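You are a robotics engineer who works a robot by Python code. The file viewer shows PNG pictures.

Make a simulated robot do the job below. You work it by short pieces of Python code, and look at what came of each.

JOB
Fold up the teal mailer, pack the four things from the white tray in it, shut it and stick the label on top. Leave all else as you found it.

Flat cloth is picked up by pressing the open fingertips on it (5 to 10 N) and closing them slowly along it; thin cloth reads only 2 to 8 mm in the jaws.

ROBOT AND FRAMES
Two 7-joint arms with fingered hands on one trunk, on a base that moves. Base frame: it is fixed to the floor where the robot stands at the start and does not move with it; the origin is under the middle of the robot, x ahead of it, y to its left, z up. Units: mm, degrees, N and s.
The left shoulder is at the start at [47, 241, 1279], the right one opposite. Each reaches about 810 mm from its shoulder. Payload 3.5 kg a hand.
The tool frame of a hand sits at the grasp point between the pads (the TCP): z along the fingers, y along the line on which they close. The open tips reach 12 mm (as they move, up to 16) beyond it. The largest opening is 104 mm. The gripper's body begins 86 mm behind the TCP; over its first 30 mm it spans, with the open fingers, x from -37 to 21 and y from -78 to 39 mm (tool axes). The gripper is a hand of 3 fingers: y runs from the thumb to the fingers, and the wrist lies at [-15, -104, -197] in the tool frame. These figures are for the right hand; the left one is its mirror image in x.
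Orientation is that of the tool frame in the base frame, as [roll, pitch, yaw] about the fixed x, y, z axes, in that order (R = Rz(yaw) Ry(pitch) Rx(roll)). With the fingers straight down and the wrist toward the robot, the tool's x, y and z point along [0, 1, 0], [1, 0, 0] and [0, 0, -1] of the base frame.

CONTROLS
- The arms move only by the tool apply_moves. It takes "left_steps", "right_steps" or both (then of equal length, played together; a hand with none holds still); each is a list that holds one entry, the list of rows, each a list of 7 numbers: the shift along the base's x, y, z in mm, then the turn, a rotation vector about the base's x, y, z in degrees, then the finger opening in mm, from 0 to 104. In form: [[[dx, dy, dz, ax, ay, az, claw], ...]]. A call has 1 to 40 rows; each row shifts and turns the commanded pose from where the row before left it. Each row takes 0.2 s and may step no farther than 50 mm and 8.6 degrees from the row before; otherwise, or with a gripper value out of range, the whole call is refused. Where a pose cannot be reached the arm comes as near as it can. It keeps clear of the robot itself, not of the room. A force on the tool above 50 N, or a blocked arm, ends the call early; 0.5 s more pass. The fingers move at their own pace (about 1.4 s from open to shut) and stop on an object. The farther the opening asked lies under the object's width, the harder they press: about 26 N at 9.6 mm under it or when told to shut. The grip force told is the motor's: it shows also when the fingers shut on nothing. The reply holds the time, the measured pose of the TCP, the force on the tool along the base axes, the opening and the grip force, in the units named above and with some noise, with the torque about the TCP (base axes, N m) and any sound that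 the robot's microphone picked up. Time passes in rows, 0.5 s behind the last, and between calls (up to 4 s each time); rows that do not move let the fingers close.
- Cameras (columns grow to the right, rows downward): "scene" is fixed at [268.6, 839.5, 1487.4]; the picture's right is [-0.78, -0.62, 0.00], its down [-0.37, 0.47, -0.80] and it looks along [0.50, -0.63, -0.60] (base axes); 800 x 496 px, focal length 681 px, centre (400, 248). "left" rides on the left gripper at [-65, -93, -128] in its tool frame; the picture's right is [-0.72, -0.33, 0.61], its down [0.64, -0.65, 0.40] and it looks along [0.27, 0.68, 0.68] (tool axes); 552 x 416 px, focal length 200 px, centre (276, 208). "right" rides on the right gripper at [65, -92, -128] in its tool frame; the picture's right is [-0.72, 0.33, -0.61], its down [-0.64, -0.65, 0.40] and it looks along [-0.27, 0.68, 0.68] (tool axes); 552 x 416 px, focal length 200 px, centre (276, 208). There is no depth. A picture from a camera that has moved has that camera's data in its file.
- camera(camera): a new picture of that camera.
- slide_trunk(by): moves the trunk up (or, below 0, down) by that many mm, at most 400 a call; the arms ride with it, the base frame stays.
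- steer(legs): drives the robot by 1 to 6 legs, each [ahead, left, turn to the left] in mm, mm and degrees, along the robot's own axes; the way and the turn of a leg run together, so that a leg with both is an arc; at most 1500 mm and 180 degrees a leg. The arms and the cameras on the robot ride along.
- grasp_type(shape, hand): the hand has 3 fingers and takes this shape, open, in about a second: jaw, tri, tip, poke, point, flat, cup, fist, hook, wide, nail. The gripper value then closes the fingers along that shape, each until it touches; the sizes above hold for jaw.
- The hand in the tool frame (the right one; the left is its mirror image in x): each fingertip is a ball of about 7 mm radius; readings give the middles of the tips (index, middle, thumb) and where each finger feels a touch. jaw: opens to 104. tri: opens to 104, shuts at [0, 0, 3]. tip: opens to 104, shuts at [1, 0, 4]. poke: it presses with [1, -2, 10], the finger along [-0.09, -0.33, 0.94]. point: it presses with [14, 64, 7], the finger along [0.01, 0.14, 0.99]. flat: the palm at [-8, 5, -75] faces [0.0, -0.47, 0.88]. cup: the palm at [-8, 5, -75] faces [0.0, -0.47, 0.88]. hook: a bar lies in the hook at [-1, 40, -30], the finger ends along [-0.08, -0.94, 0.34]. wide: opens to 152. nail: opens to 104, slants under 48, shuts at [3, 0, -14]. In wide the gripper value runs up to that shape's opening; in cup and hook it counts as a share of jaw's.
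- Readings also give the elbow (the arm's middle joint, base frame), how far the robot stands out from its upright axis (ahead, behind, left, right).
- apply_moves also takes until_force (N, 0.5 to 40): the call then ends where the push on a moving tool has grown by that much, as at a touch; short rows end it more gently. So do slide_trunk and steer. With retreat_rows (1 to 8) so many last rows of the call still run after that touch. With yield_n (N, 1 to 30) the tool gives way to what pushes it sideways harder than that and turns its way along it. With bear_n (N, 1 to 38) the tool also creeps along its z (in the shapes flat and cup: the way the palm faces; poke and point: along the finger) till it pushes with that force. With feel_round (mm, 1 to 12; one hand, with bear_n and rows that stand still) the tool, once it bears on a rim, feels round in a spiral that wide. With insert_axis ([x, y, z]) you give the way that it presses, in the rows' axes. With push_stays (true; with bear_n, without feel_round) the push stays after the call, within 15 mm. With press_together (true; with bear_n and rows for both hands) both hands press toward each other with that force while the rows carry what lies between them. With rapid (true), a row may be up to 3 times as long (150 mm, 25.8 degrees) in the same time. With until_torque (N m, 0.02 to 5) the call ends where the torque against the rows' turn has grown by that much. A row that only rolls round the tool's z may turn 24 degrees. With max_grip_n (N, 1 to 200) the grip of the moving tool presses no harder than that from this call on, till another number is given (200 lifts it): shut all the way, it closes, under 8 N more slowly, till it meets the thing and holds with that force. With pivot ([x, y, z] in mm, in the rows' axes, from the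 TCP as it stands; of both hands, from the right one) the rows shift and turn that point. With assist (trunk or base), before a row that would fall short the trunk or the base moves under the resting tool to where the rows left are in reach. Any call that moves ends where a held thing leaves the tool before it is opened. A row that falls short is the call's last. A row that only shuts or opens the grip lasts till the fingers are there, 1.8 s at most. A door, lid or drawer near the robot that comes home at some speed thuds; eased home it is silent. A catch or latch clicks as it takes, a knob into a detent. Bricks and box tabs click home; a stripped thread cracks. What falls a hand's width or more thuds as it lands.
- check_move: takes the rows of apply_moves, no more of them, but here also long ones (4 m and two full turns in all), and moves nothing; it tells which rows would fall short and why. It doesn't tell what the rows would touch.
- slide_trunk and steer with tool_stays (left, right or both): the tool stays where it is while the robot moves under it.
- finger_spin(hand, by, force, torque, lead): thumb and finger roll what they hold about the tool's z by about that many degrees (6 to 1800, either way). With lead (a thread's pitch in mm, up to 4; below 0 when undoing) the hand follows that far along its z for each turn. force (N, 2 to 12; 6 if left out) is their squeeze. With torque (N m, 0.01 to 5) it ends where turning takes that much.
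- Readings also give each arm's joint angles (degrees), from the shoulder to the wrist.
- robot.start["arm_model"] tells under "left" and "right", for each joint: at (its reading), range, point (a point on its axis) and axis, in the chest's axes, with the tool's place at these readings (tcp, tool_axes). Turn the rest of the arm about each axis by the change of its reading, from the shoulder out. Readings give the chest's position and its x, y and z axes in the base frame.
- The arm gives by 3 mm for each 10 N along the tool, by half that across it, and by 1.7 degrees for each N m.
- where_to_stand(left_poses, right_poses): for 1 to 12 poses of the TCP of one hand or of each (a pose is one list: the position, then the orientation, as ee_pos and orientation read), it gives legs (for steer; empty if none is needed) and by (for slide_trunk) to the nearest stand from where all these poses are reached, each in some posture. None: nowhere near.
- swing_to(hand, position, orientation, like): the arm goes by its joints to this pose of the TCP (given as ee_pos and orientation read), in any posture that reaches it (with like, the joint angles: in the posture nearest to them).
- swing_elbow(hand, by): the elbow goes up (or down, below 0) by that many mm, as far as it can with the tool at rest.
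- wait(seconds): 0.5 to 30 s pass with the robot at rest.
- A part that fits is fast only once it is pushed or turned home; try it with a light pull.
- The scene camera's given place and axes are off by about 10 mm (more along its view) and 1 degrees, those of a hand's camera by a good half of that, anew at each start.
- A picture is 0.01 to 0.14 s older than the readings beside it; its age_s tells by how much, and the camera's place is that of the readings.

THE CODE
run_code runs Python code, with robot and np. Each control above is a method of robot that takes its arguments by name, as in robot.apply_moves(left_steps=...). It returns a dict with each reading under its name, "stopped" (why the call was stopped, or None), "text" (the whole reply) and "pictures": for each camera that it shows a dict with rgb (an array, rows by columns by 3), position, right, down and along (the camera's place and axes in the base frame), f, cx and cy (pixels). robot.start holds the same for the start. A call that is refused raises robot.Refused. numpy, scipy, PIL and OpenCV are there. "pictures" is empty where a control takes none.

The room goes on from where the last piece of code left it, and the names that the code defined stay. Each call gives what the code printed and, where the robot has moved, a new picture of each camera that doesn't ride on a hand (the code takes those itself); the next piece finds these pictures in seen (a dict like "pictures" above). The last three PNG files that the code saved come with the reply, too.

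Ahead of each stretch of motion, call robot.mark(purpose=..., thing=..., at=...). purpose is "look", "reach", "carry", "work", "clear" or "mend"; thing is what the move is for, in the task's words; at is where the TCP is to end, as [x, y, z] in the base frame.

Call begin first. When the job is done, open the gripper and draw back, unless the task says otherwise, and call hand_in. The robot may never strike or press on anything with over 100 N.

Request:
begin()

```text
The code runs in /workdir/runs/start0.
time_s: 0.0
left_ee_pos: [312.1, 333.1, 915.4]
left_orientation: [-179.9, 0.0, 90.0]
left_ft_force: [0.8, -0.6, 0.1]
left_ft_torque: [-0.04, -0.02, 0.02]
left_grip_width: 103.8
left_grip_force: 0.0
left_shape: jaw
left_fingertips: [[-6.0, 57.7, 3.0], [11.3, 58.6, 4.9], [0.4, -58.9, 1.9]]
left_joint angles: [-28.8, 39.4, 12.6, 139.5, 26.6, -68.6, 23.6]
left_elbow: [-53.4, 433.7, 1074.8]
right_ee_pos: [492.7, 16.4, 1022.2]
right_orientation: [-180.0, 0.0, 90.0]
right_ft_force: [0.7, 0.4, -0.6]
right_ft_torque: [0.0, 0.01, -0.02]
right_grip_width: 103.7
right_grip_force: 0.1
right_shape: jaw
right_fingertips: [[6.9, 58.0, 2.4], [-10.8, 59.0, 3.6], [-0.5, -58.1, 2.0]]
right_joint angles: [78.3, 11.6, -83.2, 98.6, 38.1, -91.7, 82.8]
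right_elbow: [338.1, -273.6, 1200.9]
trunk travel left (down, up): [-375.0, 379.0]
robot x, y, heading: [-1.6, 0.2, 0.1]
stands out: [569.0, 240.0, 511.0, 327.0]
chest position: [26.7, 0.8, 1280.7]
chest axes: [[0.9972, 0.0, -0.0753], [0.0, 1.0, 0.0], [0.0753, 0.0, 0.9972]]
at 0 s; pictures: scene
```

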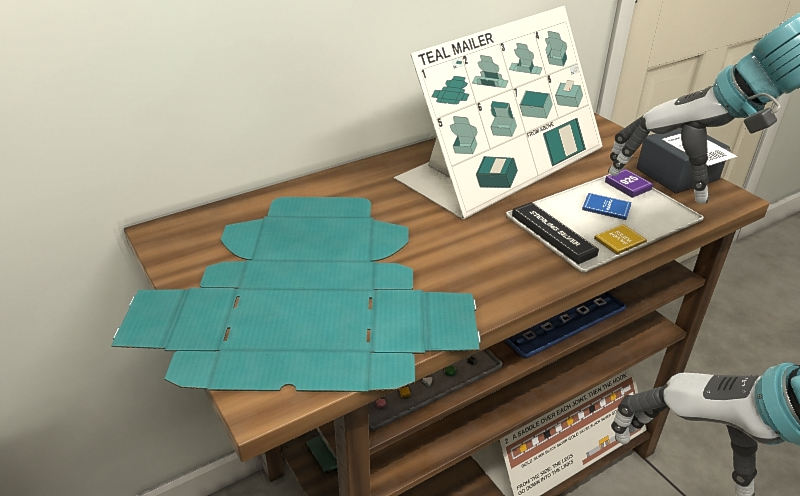

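```python
from PIL import Image
import pprint
print(robot.start.keys())
pprint.pprint(robot.start['arm_model'])
print(robot.start['text'])
pics={}
for c in ['scene','left','right']:
    r=robot.camera(camera=c)
    p=r['pictures'][c]; pics[c]=p
    print(c,{k:v for k,v in p.items() if k!='rgb'})
Image.fromarray(pics['left']['rgb']).resize((1104,832),Image.LANCZOS).save('l.png')
Image.fromarray(pics['right']['rgb']).resize((1104,832),Image.LANCZOS).save('r.png')
Image.fromarray(pics['scene']['rgb']).crop((390,0,630,230)).resize((1440,1380),Image.LANCZOS).save('card.png')
```

```text
dict_keys(['stopped', 'text', 'time_s', 'left_ee_pos', 'left_orientation', 'left_ft_force', 'left_ft_torque', 'left_grip_width', 'left_grip_force', 'left_shape', 'left_fingertips', 'left_joint angles', 'left_elbow', 'right_ee_pos', 'right_orientation', 'right_ft_force', 'right_ft_torque', 'right_grip_width', 'right_grip_force', 'right_shape', 'right_fingertips', 'right_joint angles', 'right_elbow', 'trunk travel left (down, up)', 'robot x, y, heading', 'stands out', 'chest position', 'chest axes', 'pictures', 'arm_model'])
{'left': {'at': [-28.79, 39.36, 12.64, 139.5, 26.56, -68.58, 23.57],
          'axis': [[0.0, -1.0, 0.0],
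                   [0.8764, 0.0, -0.4815],
                   [0.3723, -0.6341, 0.6777],
                   [-0.1062, -0.7545, -0.6476],
                   [-0.882, 0.3723, -0.2891],
                   [-0.3004, -0.9166, -0.264],
                   [-0.6602, 0.0, 0.7511]],
          'point': [[20.0, 173.5, 0.0],
                    [20.0, 240.5, 0.0],
                    [-13.7, 297.9, -61.3],
                    [-65.8, 436.6, -214.4],
                    [26.0, 419.0, -208.9],
                    [192.9, 348.5, -154.2],
                    [229.2, 348.5, -195.5]],
          'range': [[-66.0, 170.0],
                    [-23.0, 147.0],
                    [-147.0, 147.0],
                    [2.0, 144.0],
                    [-164.0, 164.0],
                    [-115.0, 115.0],
                    [-172.0, 172.0]],
          'slides': [False, False, False, False, False, False, False],
          'tcp': [311.9, 333.4, -343.0],
          'tool_axes': [[0.0, 1.0, 0.0],
                        [0.9972, 0.0, 0.0753],
                        [0.0753, 0.0, -0.9972]]},
 'right': {'at': [78.3, 11.61, -83.16, 98.56, 38.09, -91.71, 82.8],
           'axis': [[0.0, -1.0, 0.0],
                    [-0.2028, 0.0, -0.9792],
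                    [0.9592, -0.2013, -0.1986],
                    [0.1779, -0.1166, 0.9771],
                    [0.0747, 0.9917, 0.1047],
                    [0.7453, -0.1253, 0.6549],
                    [0.66, -0.0005, -0.7512]],
           'point': [[20.0, -173.5, 0.0],
                     [20.0, -240.5, 0.0],
                     [106.8, -258.7, -18.0],
                     [315.6, -273.3, -57.7],
                     [350.5, -186.5, -53.7],
                     [364.6, 1.2, -33.9],
                     [400.9, 1.2, -75.2]],
           'range': [[-66.0, 170.0],
                     [-23.0, 147.0],
                     [-147.0, 147.0],
                     [2.0, 144.0],
                     [-164.0, 164.0],
                     [-115.0, 115.0],
                     [-172.0, 172.0]],
           'slides': [False, False, False, False, False, False, False],
           'tcp': [483.6, 16.2, -222.8],
           'tool_axes': [[0.0004, 1.0, -0.0004],
                         [0.9972, -0.0003, 0.075],
                         [0.075, -0.0004, -0.9972]]}}
time_s: 0.0
left_ee_pos: [312.1, 333.1, 915.4]
left_orientation: [-179.9, 0.0, 90.0]
left_ft_force: [0.8, -0.6, 0.1]
left_ft_torque: [-0.04, -0.02, 0.02]
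left_grip_width: 103.8
left_grip_force: 0.0
left_shape: jaw
left_fingertips: [[-6.0, 57.7, 3.0], [11.3, 58.6, 4.9], [0.4, -58.9, 1.9]]
left_joint angles: [-28.8, 39.4, 12.6, 139.5, 26.6, -68.6, 23.6]
left_elbow: [-53.4, 433.7, 1074.8]
right_ee_pos: [492.7, 16.4, 1022.2]
right_orientation: [-180.0, 0.0, 90.0]
right_ft_force: [0.7, 0.4, -0.6]
right_ft_torque: [0.0, 0.01, -0.02]
right_grip_width: 103.7
right_grip_force: 0.1
right_shape: jaw
right_fingertips: [[6.9, 58.0, 2.4], [-10.8, 59.0, 3.6], [-0.5, -58.1, 2.0]]
right_joint angles: [78.3, 11.6, -83.2, 98.6, 38.1, -91.7, 82.8]
right_elbow: [338.1, -273.6, 1200.9]
trunk travel left (down, up): [-375.0, 379.0]
robot x, y, heading: [-1.6, 0.2, 0.1]
stands out: [569.0, 240.0, 511.0, 327.0]
chest position: [26.7, 0.8, 1280.7]
chest axes: [[0.9972, 0.0, -0.0753], [0.0, 1.0, 0.0], [0.0753, 0.0, 0.9972]]
scene {'position': array([ 268.6,  839.5, 1487.4]), 'right': array([-0.7808, -0.6248,  0.    ]), 'down': array([-0.3732,  0.4663, -0.8021]), 'along': array([ 0.5011, -0.6262, -0.5973]), 'f': 681.4, 'cx': 400.0, 'cy': 248.0, 'age_s': 0.108}
left {'position': array([ 219.9,  268.4, 1043.6]), 'right': array([-0.3268, -0.72  , -0.6122]), 'down': array([-0.6534,  0.6401, -0.4041]), 'along': array([ 0.6829,  0.268 , -0.6796]), 'f': 200.5, 'cx': 276.0, 'cy': 208.0, 'age_s': 0.027}
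right {'position': array([ 400. ,   79.9, 1151.8]), 'right': array([ 0.325 , -0.7198,  0.6134]), 'down': array([-0.6526, -0.6401, -0.4055]), 'along': array([ 0.6845, -0.2686, -0.6778]), 'f': 200.5, 'cx': 276.0, 'cy': 208.0, 'age_s': 0.048}
at 0 s; pictures: l.png, r.png, card.png
```

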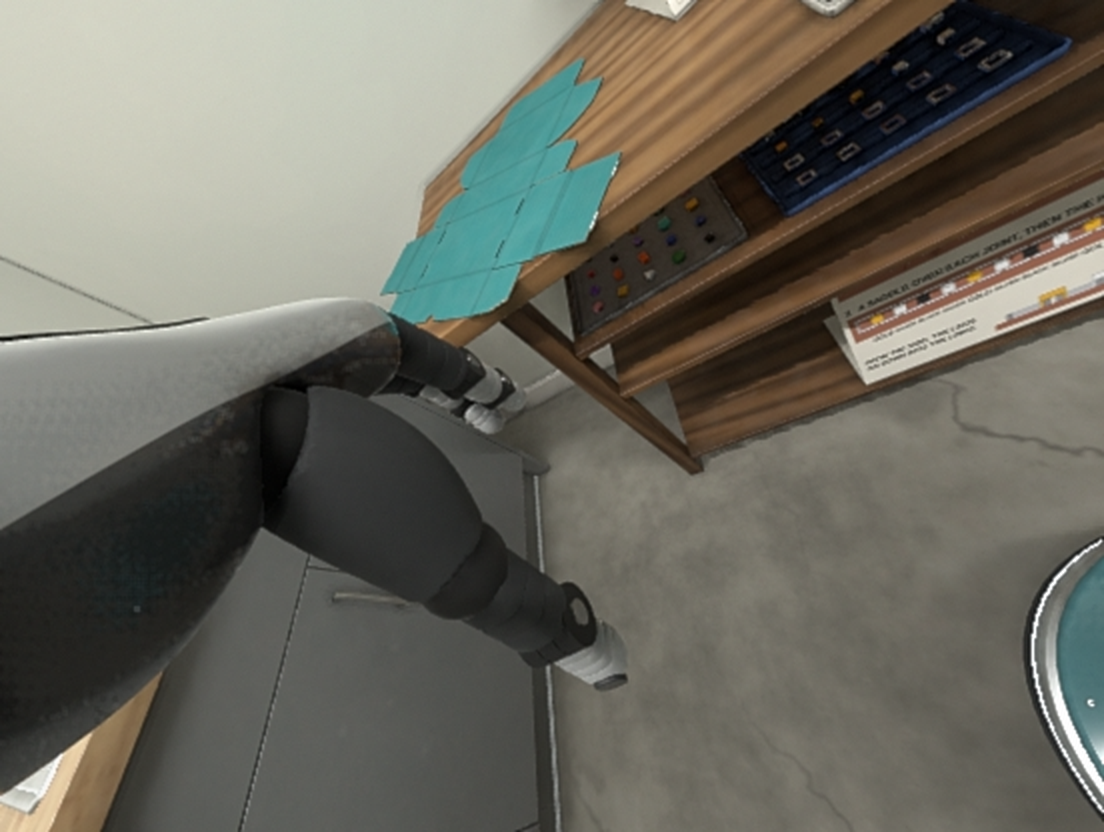

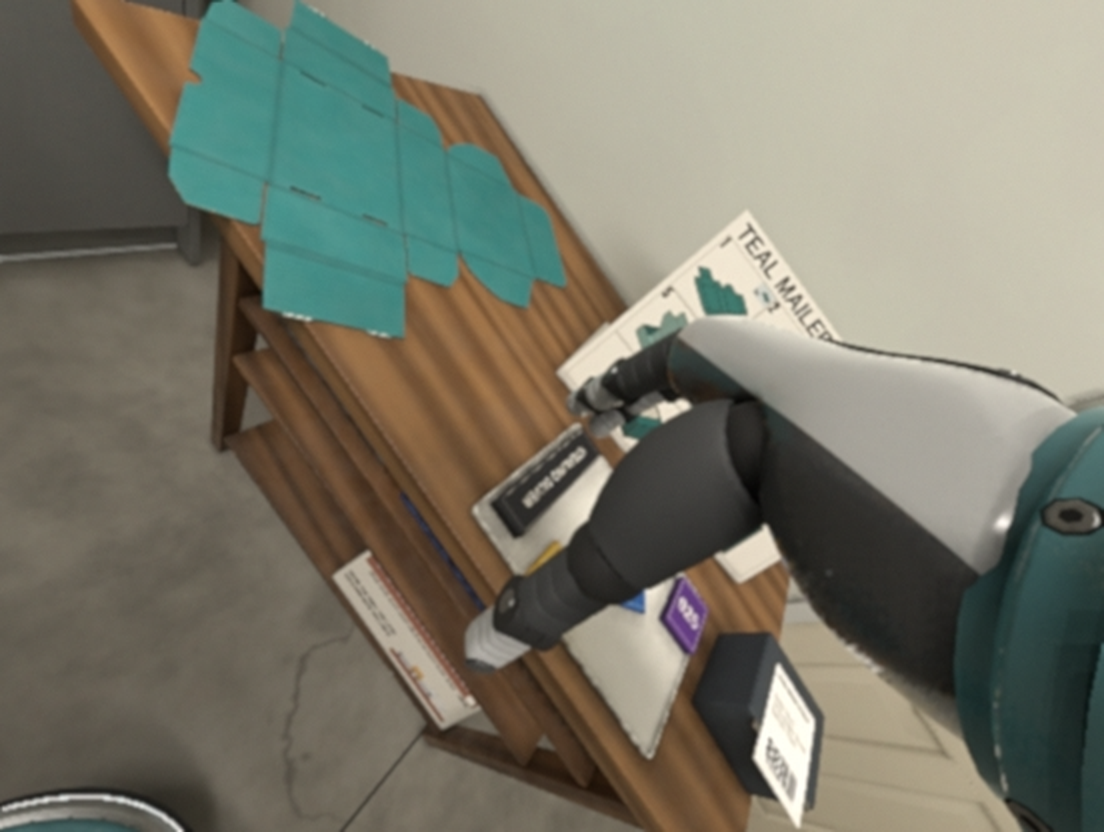

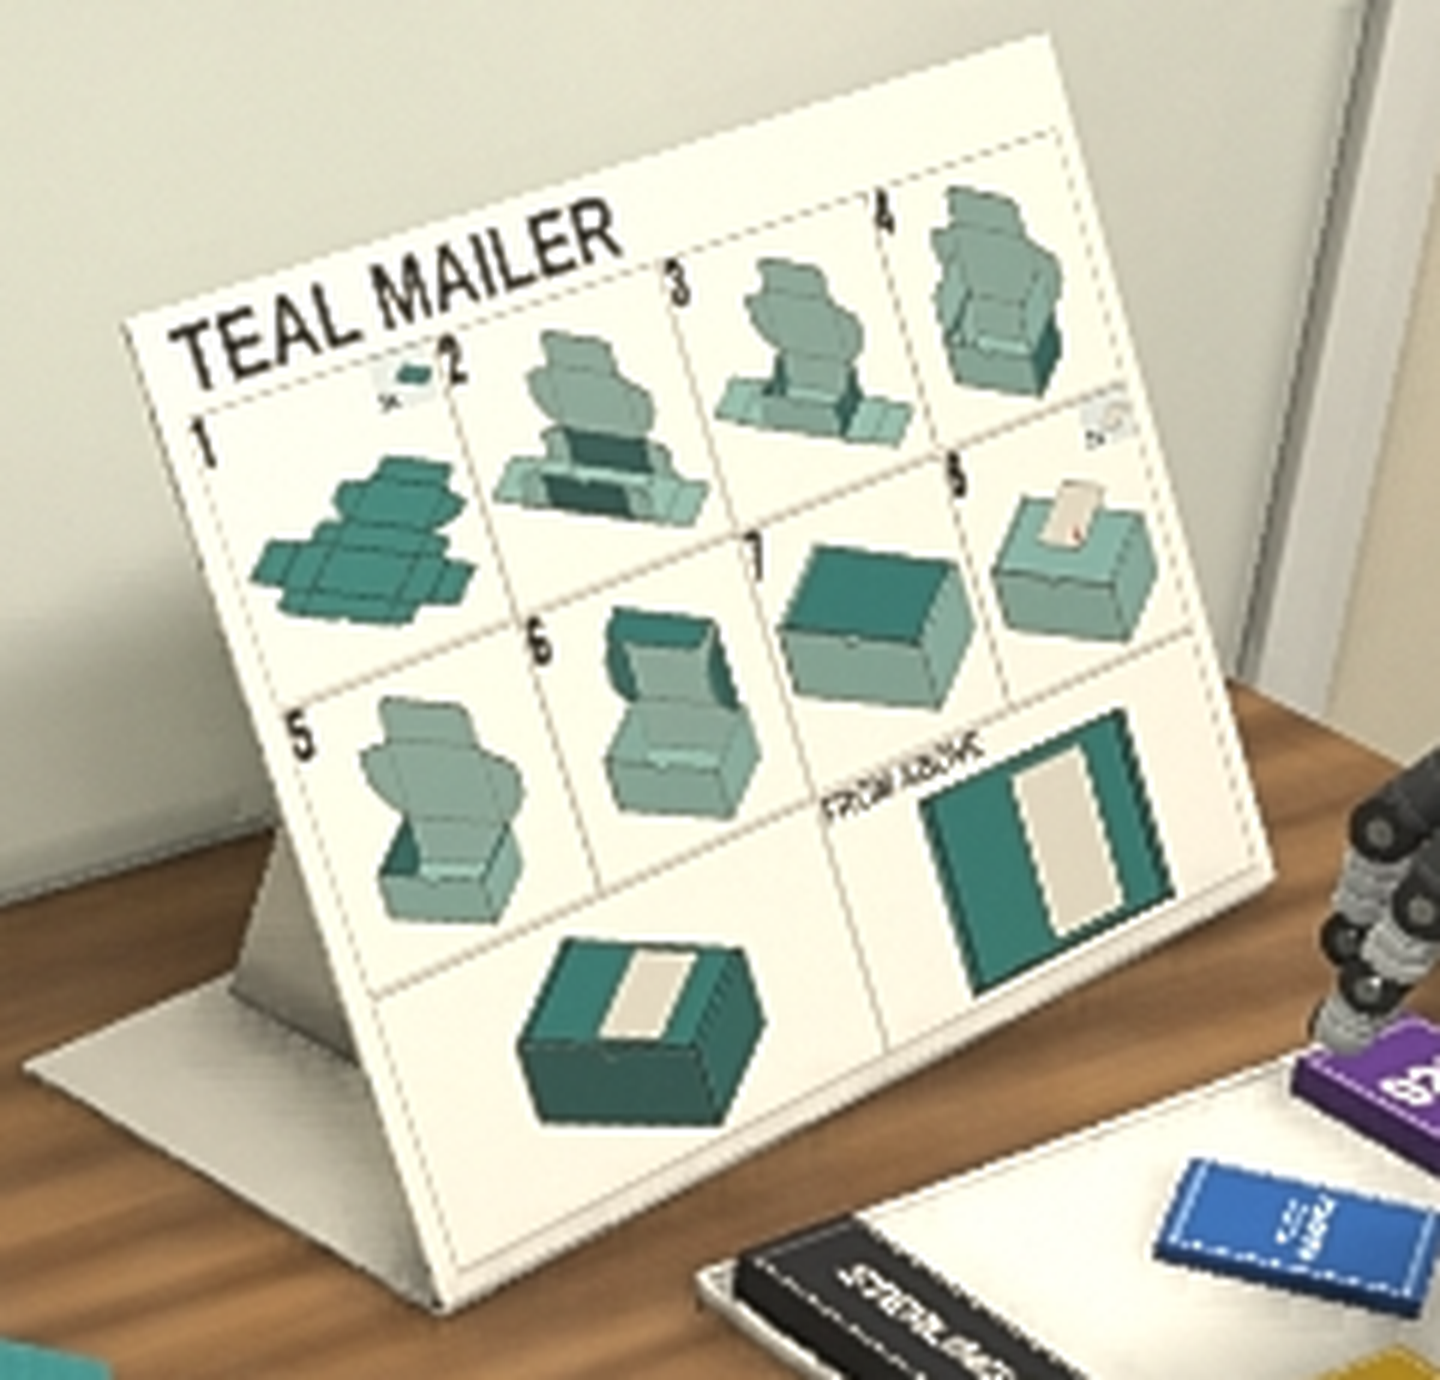

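```python
import cv2
def grab(c,n=8):
    acc=None
    for i in range(n):
        p=robot.camera(camera=c)['pictures'][c]
        acc=p['rgb'].astype(float) if acc is None else acc+p['rgb']
    p=dict(p); p['rgb']=np.clip(acc/n,0,255).astype(np.uint8)
    return p
P0={c:grab(c,10) for c in ['scene','left','right']}
from PIL import ImageDraw
def crop(p,box,s,name,grid=20,pts=None):
    im=Image.fromarray(p['rgb']).crop(box).resize((int((box[2]-box[0])*s),int((box[3]-box[1])*s)),Image.BICUBIC)
    d=ImageDraw.Draw(im)
    if grid:
        for x in range((box[0]//grid+1)*grid,box[2],grid):
            d.line([((x-box[0])*s,0),((x-box[0])*s,8)],fill='red'); d.text(((x-box[0])*s+2,8),str(x),fill='red')
        for y in range((box[1]//grid+1)*grid,box[3],grid):
            d.line([(0,(y-box[1])*s),(8,(y-box[1])*s)],fill='red'); d.text((10,(y-box[1])*s-5),str(y),fill='red')
    if pts is not None:
        for q in pts:
            x=(q[0]-box[0])*s;y=(q[1]-box[1])*s
            d.ellipse([x-2,y-2,x+2,y+2],fill='red')
    im.save(name)
crop(P0['scene'],(100,180,500,410),4,'a.png')
crop(P0['right'],(70,0,300,180),6,'b.png')
crop(P0['left'],(180,15,330,175),8,'c.png')
```

```text
at 0 s; pictures: a.png, b.png, c.png
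```

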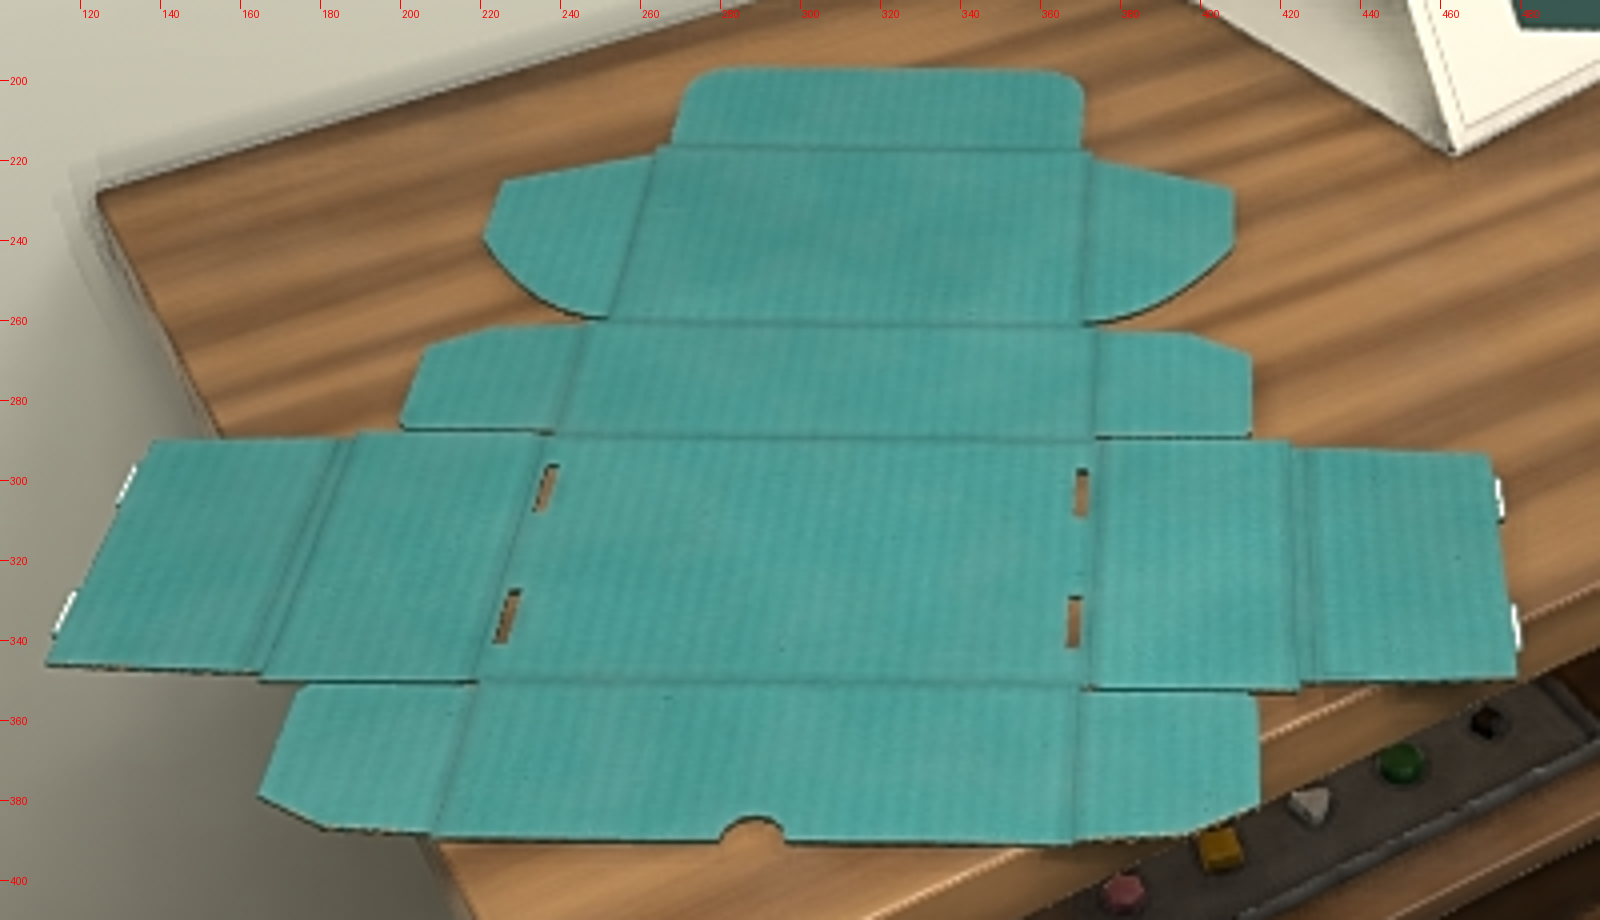

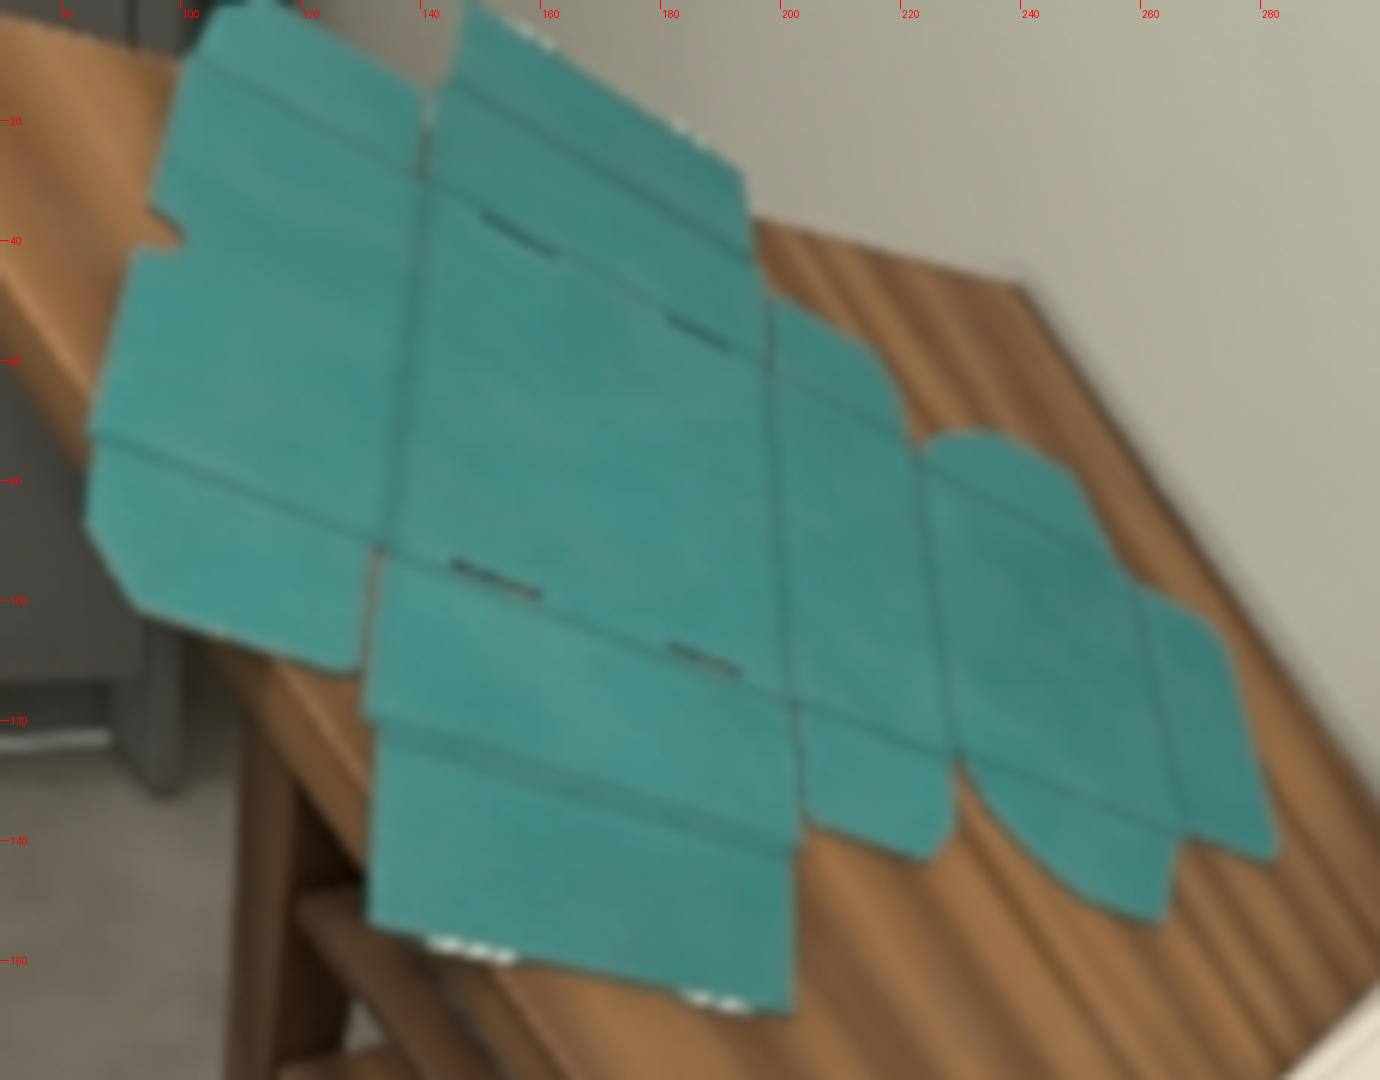

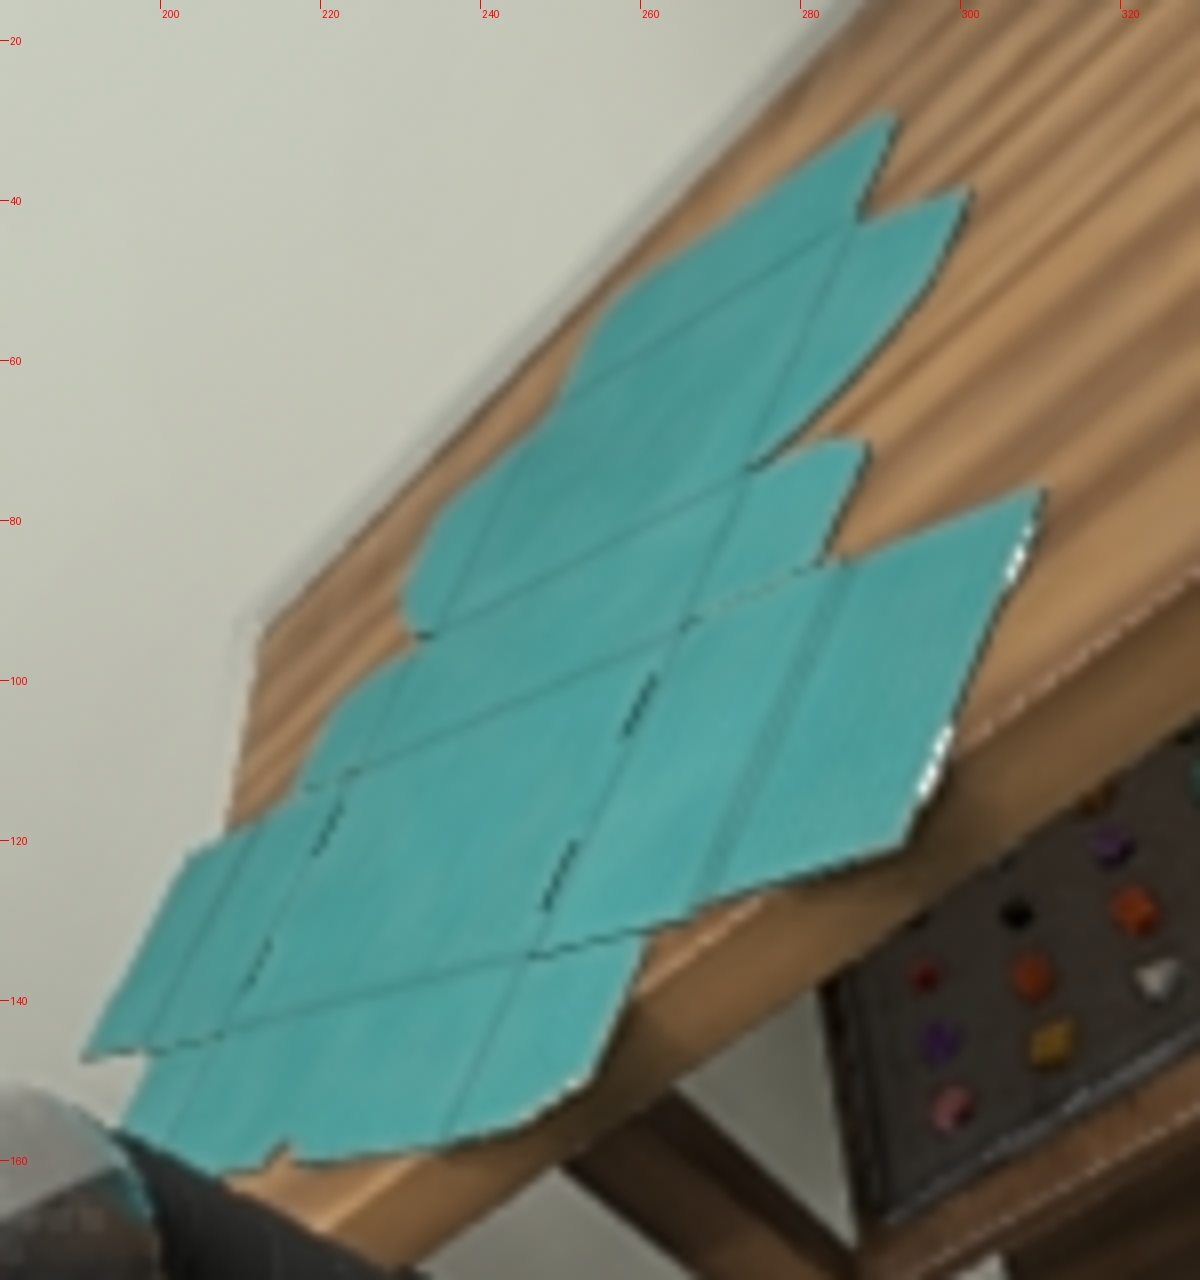

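```python
def ray(p,uv):
    d=np.array(p['along'])+np.array(p['right'])*(uv[0]-p['cx'])/p['f']+np.array(p['down'])*(uv[1]-p['cy'])/p['f']
    return np.array(p['position'],float),d/np.linalg.norm(d)
def tri(obs):
    A=np.zeros((3,3));b=np.zeros(3)
    for p,uv in obs:
        o,d=ray(p,uv);M=np.eye(3)-np.outer(d,d);A+=M;b+=M@o
    x=np.linalg.solve(A,b)
    return x,[round(float(np.linalg.norm(np.cross(x-ray(p,uv)[0],ray(p,uv)[1]))),1) for p,uv in obs]
def proj(p,X):
    d=np.array(X,float)-p['position']
    z=d@p['along']
    return np.stack([p['cx']+p['f']*(d@p['right'])/z,p['cy']+p['f']*(d@p['down'])/z],-1)
def onz(p,uv,z):
    o,d=ray(p,uv);return o+d*(z-o[2])/d[2]
S=lambda x,y:(100+x/4,180+y/4)
Rr=lambda x,y:(70+x/6,y/6)
Ll=lambda x,y:(180+x/8,15+y/8)
obs={
'slotRF':(S(1074,622),Rr(497,580),Ll(560,876)),
'slotRB':(S(1082,493),Rr(705,660),Ll(639,707)),
'slotLF':(S(507,616),Rr(518,236),Ll(258,966)),
'slotLB':(S(546,488),Rr(699,333),Ll(329,830)),
'innerRF':(S(1517,679),Rr(368,922),Ll(904,845)),
'innerRB':(S(1490,454),Rr(794,1016),Ll(1046,484)),
'innerLF':(S(46,664),None,Ll(80,1060)),
'innerLB':(S(154,441),Rr(742,174),Ll(190,856)),
'tableLB':(S(97,193),Rr(1020,287),Ll(262,636)),
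'notch':(S(756,817),Rr(186,240),Ll(284,1143)),
'lidRF':(S(1090,155),Rr(1185,835),Ll(860,220)),
'lidRB':(S(1088,324),Rr(958,758),Ll(748,468)),
'wingR':(S(1234,190),Rr(1163,924),Ll(972,186)),
}
for k,(s,r,l) in obs.items():
    o=[(P0['scene'],s)]+([(P0['right'],r)] if r else [])+[(P0['left'],l)]
    x,e=tri(o);print(k,x.round(1),e, tri(o[1:])[0].round(1) if r else '')
```

```text
slotRF [753.8 311.5 804.8] [6.9, 9.6, 10.6] [768.  314.5 799.5]
slotRB [796.4 256.4 805.7] [6.9, 9.2, 10.3] [810.3 257.7 801.3]
slotLF [913.3 438.6 805.7] [5.8, 11.9, 13.0] [939.3 449.1 796.2]
slotLB [957.3 383.  805.8] [6.5, 11.7, 12.7] [987.  391.8 795.8]
innerRF [615.2 233.2 802.5] [7.4, 6.7, 8.0] [621.7 232.9 801.4]
innerRB [689.5 137.8 805.3] [8.3, 7.8, 9.1] [696.4 136.1 805.1]
innerLF [1000.4  562.2  817.5] [0.4, 0.4] 
innerLB [1096.3  461.1  804.9] [4.8, 12.8, 14.2] [1137.2  475.9  792. ]
tableLB [1266.1  375.1  802.9] [5.9, 14.0, 15.4] [1324.6  387.4  787.7]
notch [775.2 449.4 804.8] [6.3, 11.7, 12.5] [796.8 460.7 794.9]
lidRF [942.6  78.9 807.7] [8.9, 10.2, 10.2] [964.4  74.7 802.2]
lidRB [863.2 173.5 806. ] [7.7, 9.7, 10.8] [876.3 172.4 803.3]
wingR [875.2  60.  808. ] [9.1, 9.8, 10.1] [890.1  55.9 805.2]
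at 0 s; pictures: none, as the robot has not moved
```

```python
sp={
'baseRF':S(1088,688),'baseRB':S(1099,440),'baseLF':S(472,681),'baseLB':S(545,435),
'frontRtop':S(1074,843),'frontLtop':S(432,834),'notchR':S(786,841),'notchL':S(720,840),'notch':S(756,817),
'earFR1':S(1259,697),'earFR2':S(1259,804),'earFR3':S(1190,835),'earFL1':S(298,688),'earFL2':S(258,796),'earFL3':S(325,828),
'outRF':S(1298,690),'outRB':S(1290,443),'rollRF':S(1317,680),'rollRB':S(1307,449),'innerRF':S(1517,679),'innerRB':S(1490,454),
'outLF':S(259,680),'outLB':S(357,434),'innerLF':S(46,664),'innerLB':S(154,441),
'backRtop':S(1095,326),'backLtop':S(590,321),'earBR1':S(1252,435),'earBR2':S(1252,356),'earBR3':S(1190,334),'earBL1':S(400,427),'earBL2':S(426,348),
'lidRB':S(1082,324),'lidLB':S(608,318),'lidRF':S(1090,153),'lidLF':S(657,148),'wingR1':S(1234,190),'wingR2':S(1234,243),'wingL1':S(503,181),'wingL2':S(484,236),
'tuckR0':S(1080,150),'tuckL0':S(672,146),'tuckR1':S(1050,72),'tuckL1':S(715,68),
'slotRF':S(1074,622),'slotRB':S(1082,493),'slotLF':S(507,616),'slotLB':S(546,488),'tabRF':S(1516,627),'tabRB':S(1500,498),
'tableLB':S(97,193),'tableLF':(240,447),'tableRF':(768,203),'tableF1':S(1600,590),'cardL':(464,218),'cardR':(603,146),'cardbackL':(394,178),
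'trayFL':(583,271),'trayFR':(706,218),'trayBL':(506,213)}
W={k:onz(P0['scene'],v,805) for k,v in sp.items()}
c=(W['baseRF']+W['baseRB']+W['baseLF']+W['baseLB'])/4
eu=(W['innerRF']+W['innerRB']-W['innerLF']-W['innerLB']);eu/=np.linalg.norm(eu)
ev=np.cross([0,0,1],eu)
print(c,eu,ev,np.degrees(np.arctan2(ev[1],ev[0])))
for k,v in W.items(): print(k,v.round(0),round((v-c)@eu,1),round((v-c)@ev,1))
crop(P0['scene'],(490,110,780,290),5,'a.png')
crop(P0['right'],(220,190,440,416),5,'b.png')
```

```text
[846.80356782 351.48812399 805.        ] [-0.7898315  -0.61332389  0.        ] [ 0.61332389 -0.7898315   0.        ] -52.16976811287194
baseRF [720. 338. 805.] 108.6 -66.7
baseRB [804. 234. 805.] 106.5 66.7
baseLF [890. 469. 805.] -106.5 -66.5
baseLB [973. 366. 805.] -108.6 66.5
frontRtop [678. 394. 805.] 107.3 -137.2
frontLtop [845. 523. 805.] -103.6 -136.4
notchR [752. 452. 805.] 13.0 -137.7
notchL [769. 465. 805.] -8.6 -137.6
notch [767. 451. 805.] 1.7 -127.5
earFR1 [671. 304. 805.] 168.0 -70.2
earFR2 [641. 343. 805.] 167.9 -119.4
earFR3 [650. 368. 805.] 145.2 -133.2
earFL1 [935. 509. 805.] -166.2 -70.7
earFL2 [904. 548. 805.] -165.5 -120.7
earFL3 [875. 543. 805.] -139.4 -134.4
outRF [663. 293. 805.] 181.6 -66.6
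outRB [745. 189. 805.] 180.4 65.9
rollRF [660. 285. 805.] 188.3 -61.7
rollRB [737. 188. 805.] 186.9 62.5
innerRF [606. 241. 805.] 258.1 -60.2
innerRB [681. 146. 805.] 257.2 60.5
outLF [949. 515. 805.] -180.9 -67.1
outLB [1031.  411.  805.] -181.7 66.1
innerLF [1014.  557.  805.] -258.0 -60.4
innerLB [1089.  462.  805.] -259.1 60.7
backRtop [852. 180. 805.] 101.7 138.6
backLtop [1015.  306.  805.] -105.2 138.9
earBR1 [759. 194. 805.] 165.7 70.5
earBR2 [789. 155. 805.] 165.7 119.8
earBR3 [818. 160. 805.] 140.5 133.8
earBL1 [1021.  398.  805.] -166.0 70.5
earBL2 [1053.  360.  805.] -168.0 120.1
lidRB [857. 182. 805.] 96.3 139.8
lidLB [1011.  300.  805.] -98.2 141.0
lidRF [935.  85. 805.] 93.7 264.1
lidLF [1088.  203.  805.] -99.8 265.2
wingR1 [867.  68. 805.] 158.0 236.3
wingR2 [843.  99. 805.] 158.1 197.0
wingL1 [1122.  263.  805.] -162.8 238.5
wingL2 [1096.  295.  805.] -161.9 197.4
tuckR0 [940.  86. 805.] 89.1 266.4
tuckL0 [1084.  198.  805.] -93.3 266.9
tuckR1 [993.  46. 805.] 72.0 330.8
tuckL1 [1117.  141.  805.] -84.3 332.0
slotRF [745. 316. 805.] 102.0 -34.0
slotRB [789. 261. 805.] 101.4 35.6
slotLF [906. 440. 805.] -101.4 -33.9
slotLB [949. 386. 805.] -101.8 35.5
tabRF [621. 219. 805.] 259.8 -34.3
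tabRB [664. 165. 805.] 259.2 35.1
tableLB [1253.  380.  805.] -337.9 226.8
tableLF [741. 558. 805.] -42.8 -227.9
tableRF [ 399. -407.  805.] 818.9 324.6
tableF1 [607. 184. 805.] 291.7 -14.7
cardL [808. -17. 805.] 256.7 267.3
cardR [ 732. -422.  805.] 564.7 540.7
cardbackL [993. -47. 805.] 129.0 403.9
trayFL [573. -11. 805.] 438.4 118.6
trayFR [ 471. -287.  805.] 687.9 273.6
trayBL [758. -78. 805.] 333.3 284.4
at 0 s; pictures: a.png, b.png
```

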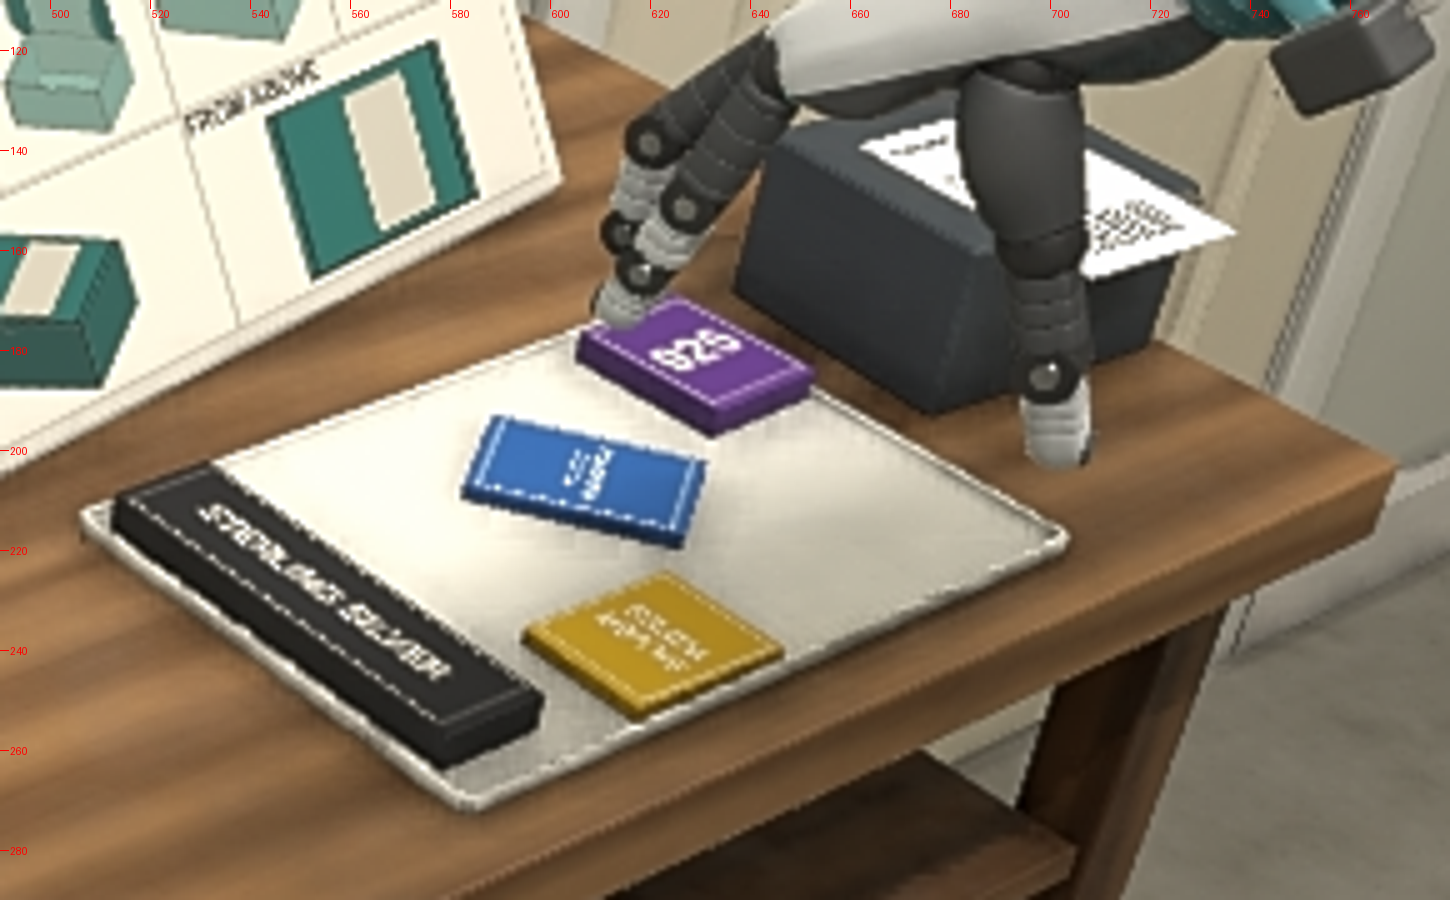

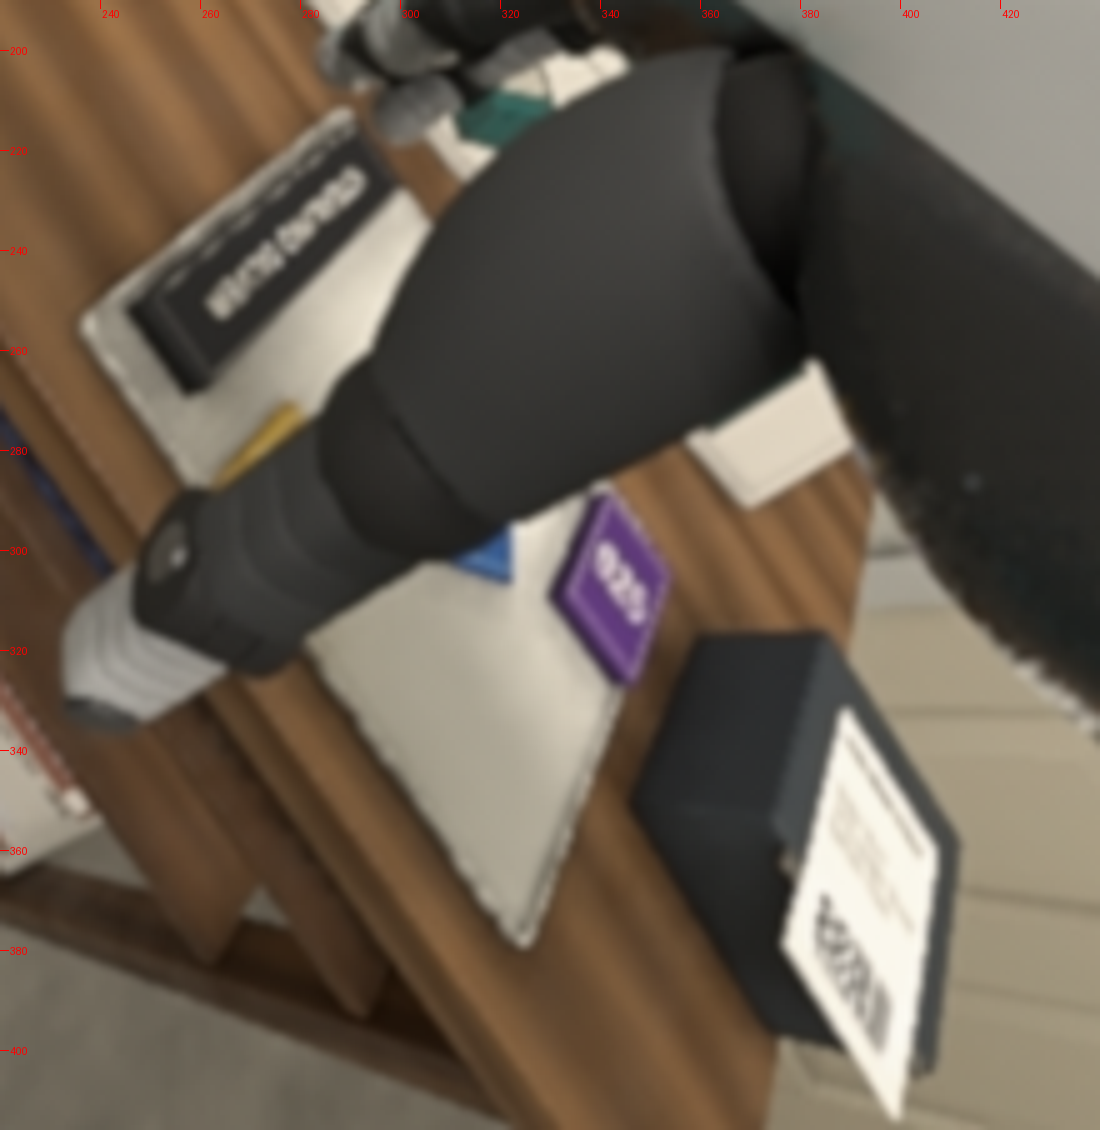

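```python
from scipy.spatial.transform import Rotation as Ro
from scipy.optimize import least_squares
def Rof(o): return Ro.from_euler('xyz',o,degrees=True).as_matrix()
st=robot.start
for h in ['left','right']:
    R=Rof(st[h+'_orientation']);t=np.array(st[h+'_ee_pos'])
    for f in st[h+'_fingertips']:
        X=t+R@np.array(f);print(h,X.round(1),proj(P0['scene'],X).round(1),proj(P0[h],X).round(1))
L2=lambda x,y:(x/2,y/2)
for k,uv,z in [('leg',L2(698,470),0),('cab',L2(545,470),0),('cab2',L2(555,830),0),('base',L2(1028,640),200),('base2',L2(1100,540),200),('othertable',L2(160,675),800),('wallfloor',L2(560,378),0)]:
    print(k,onz(P0['left'],uv,z).round(0))
for k,uv,z in [('leg',L2(222,448),0),('leg2',L2(428,738),0),('cab',L2(190,262),0),('cab2',L2(0,262),0),('base',L2(60,795),200),('base2',L2(190,830),200)]:
    print(k,onz(P0['right'],uv,z).round(0))
pts=[]
for h in ['left','right']:
    R=Rof(st[h+'_orientation']);t=np.array(st[h+'_ee_pos'])
    for f in st[h+'_fingertips']: pts.append(proj(P0['scene'],t+R@np.array(f)))
crop(P0['scene'],(590,10,800,220),6,'a.png',pts=pts)
crop(P0['scene'],(590,340,800,496),6,'b.png',pts=pts)
```

```text
left [369.8 327.1 912.3] [629.8 423.9] [265.5 200.9]
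left [370.7 344.4 910.4] [621.7 435.1] [255.  211.7]
left [253.2 333.5 913.6] [743.  488.5] [310.1 321. ]
right [ 550.7   23.3 1019.8] [611.9 167. ] [284.4 199.7]
right [ 551.7    5.6 1018.6] [616.5 162.5] [295.7 210.4]
right [ 434.6   15.9 1020.2] [698.8 192.7] [239.9 318.6]
leg [739. 369.   0.]
cab [1086.  798.    0.]
cab2 [ 225. 1143.    0.]
base [184. 150. 200.]
base2 [238.   2. 200.]
othertable [ 633. 1255.  800.]
wallfloor [1399.  577.    0.]
leg [746. 338.   0.]
leg2 [ 458. -461.    0.]
cab [1087.  751.    0.]
cab2 [811. 896.   0.]
base [226.  85. 200.]
base2 [237. -81. 200.]
at 0 s; pictures: a.png, b.png
```

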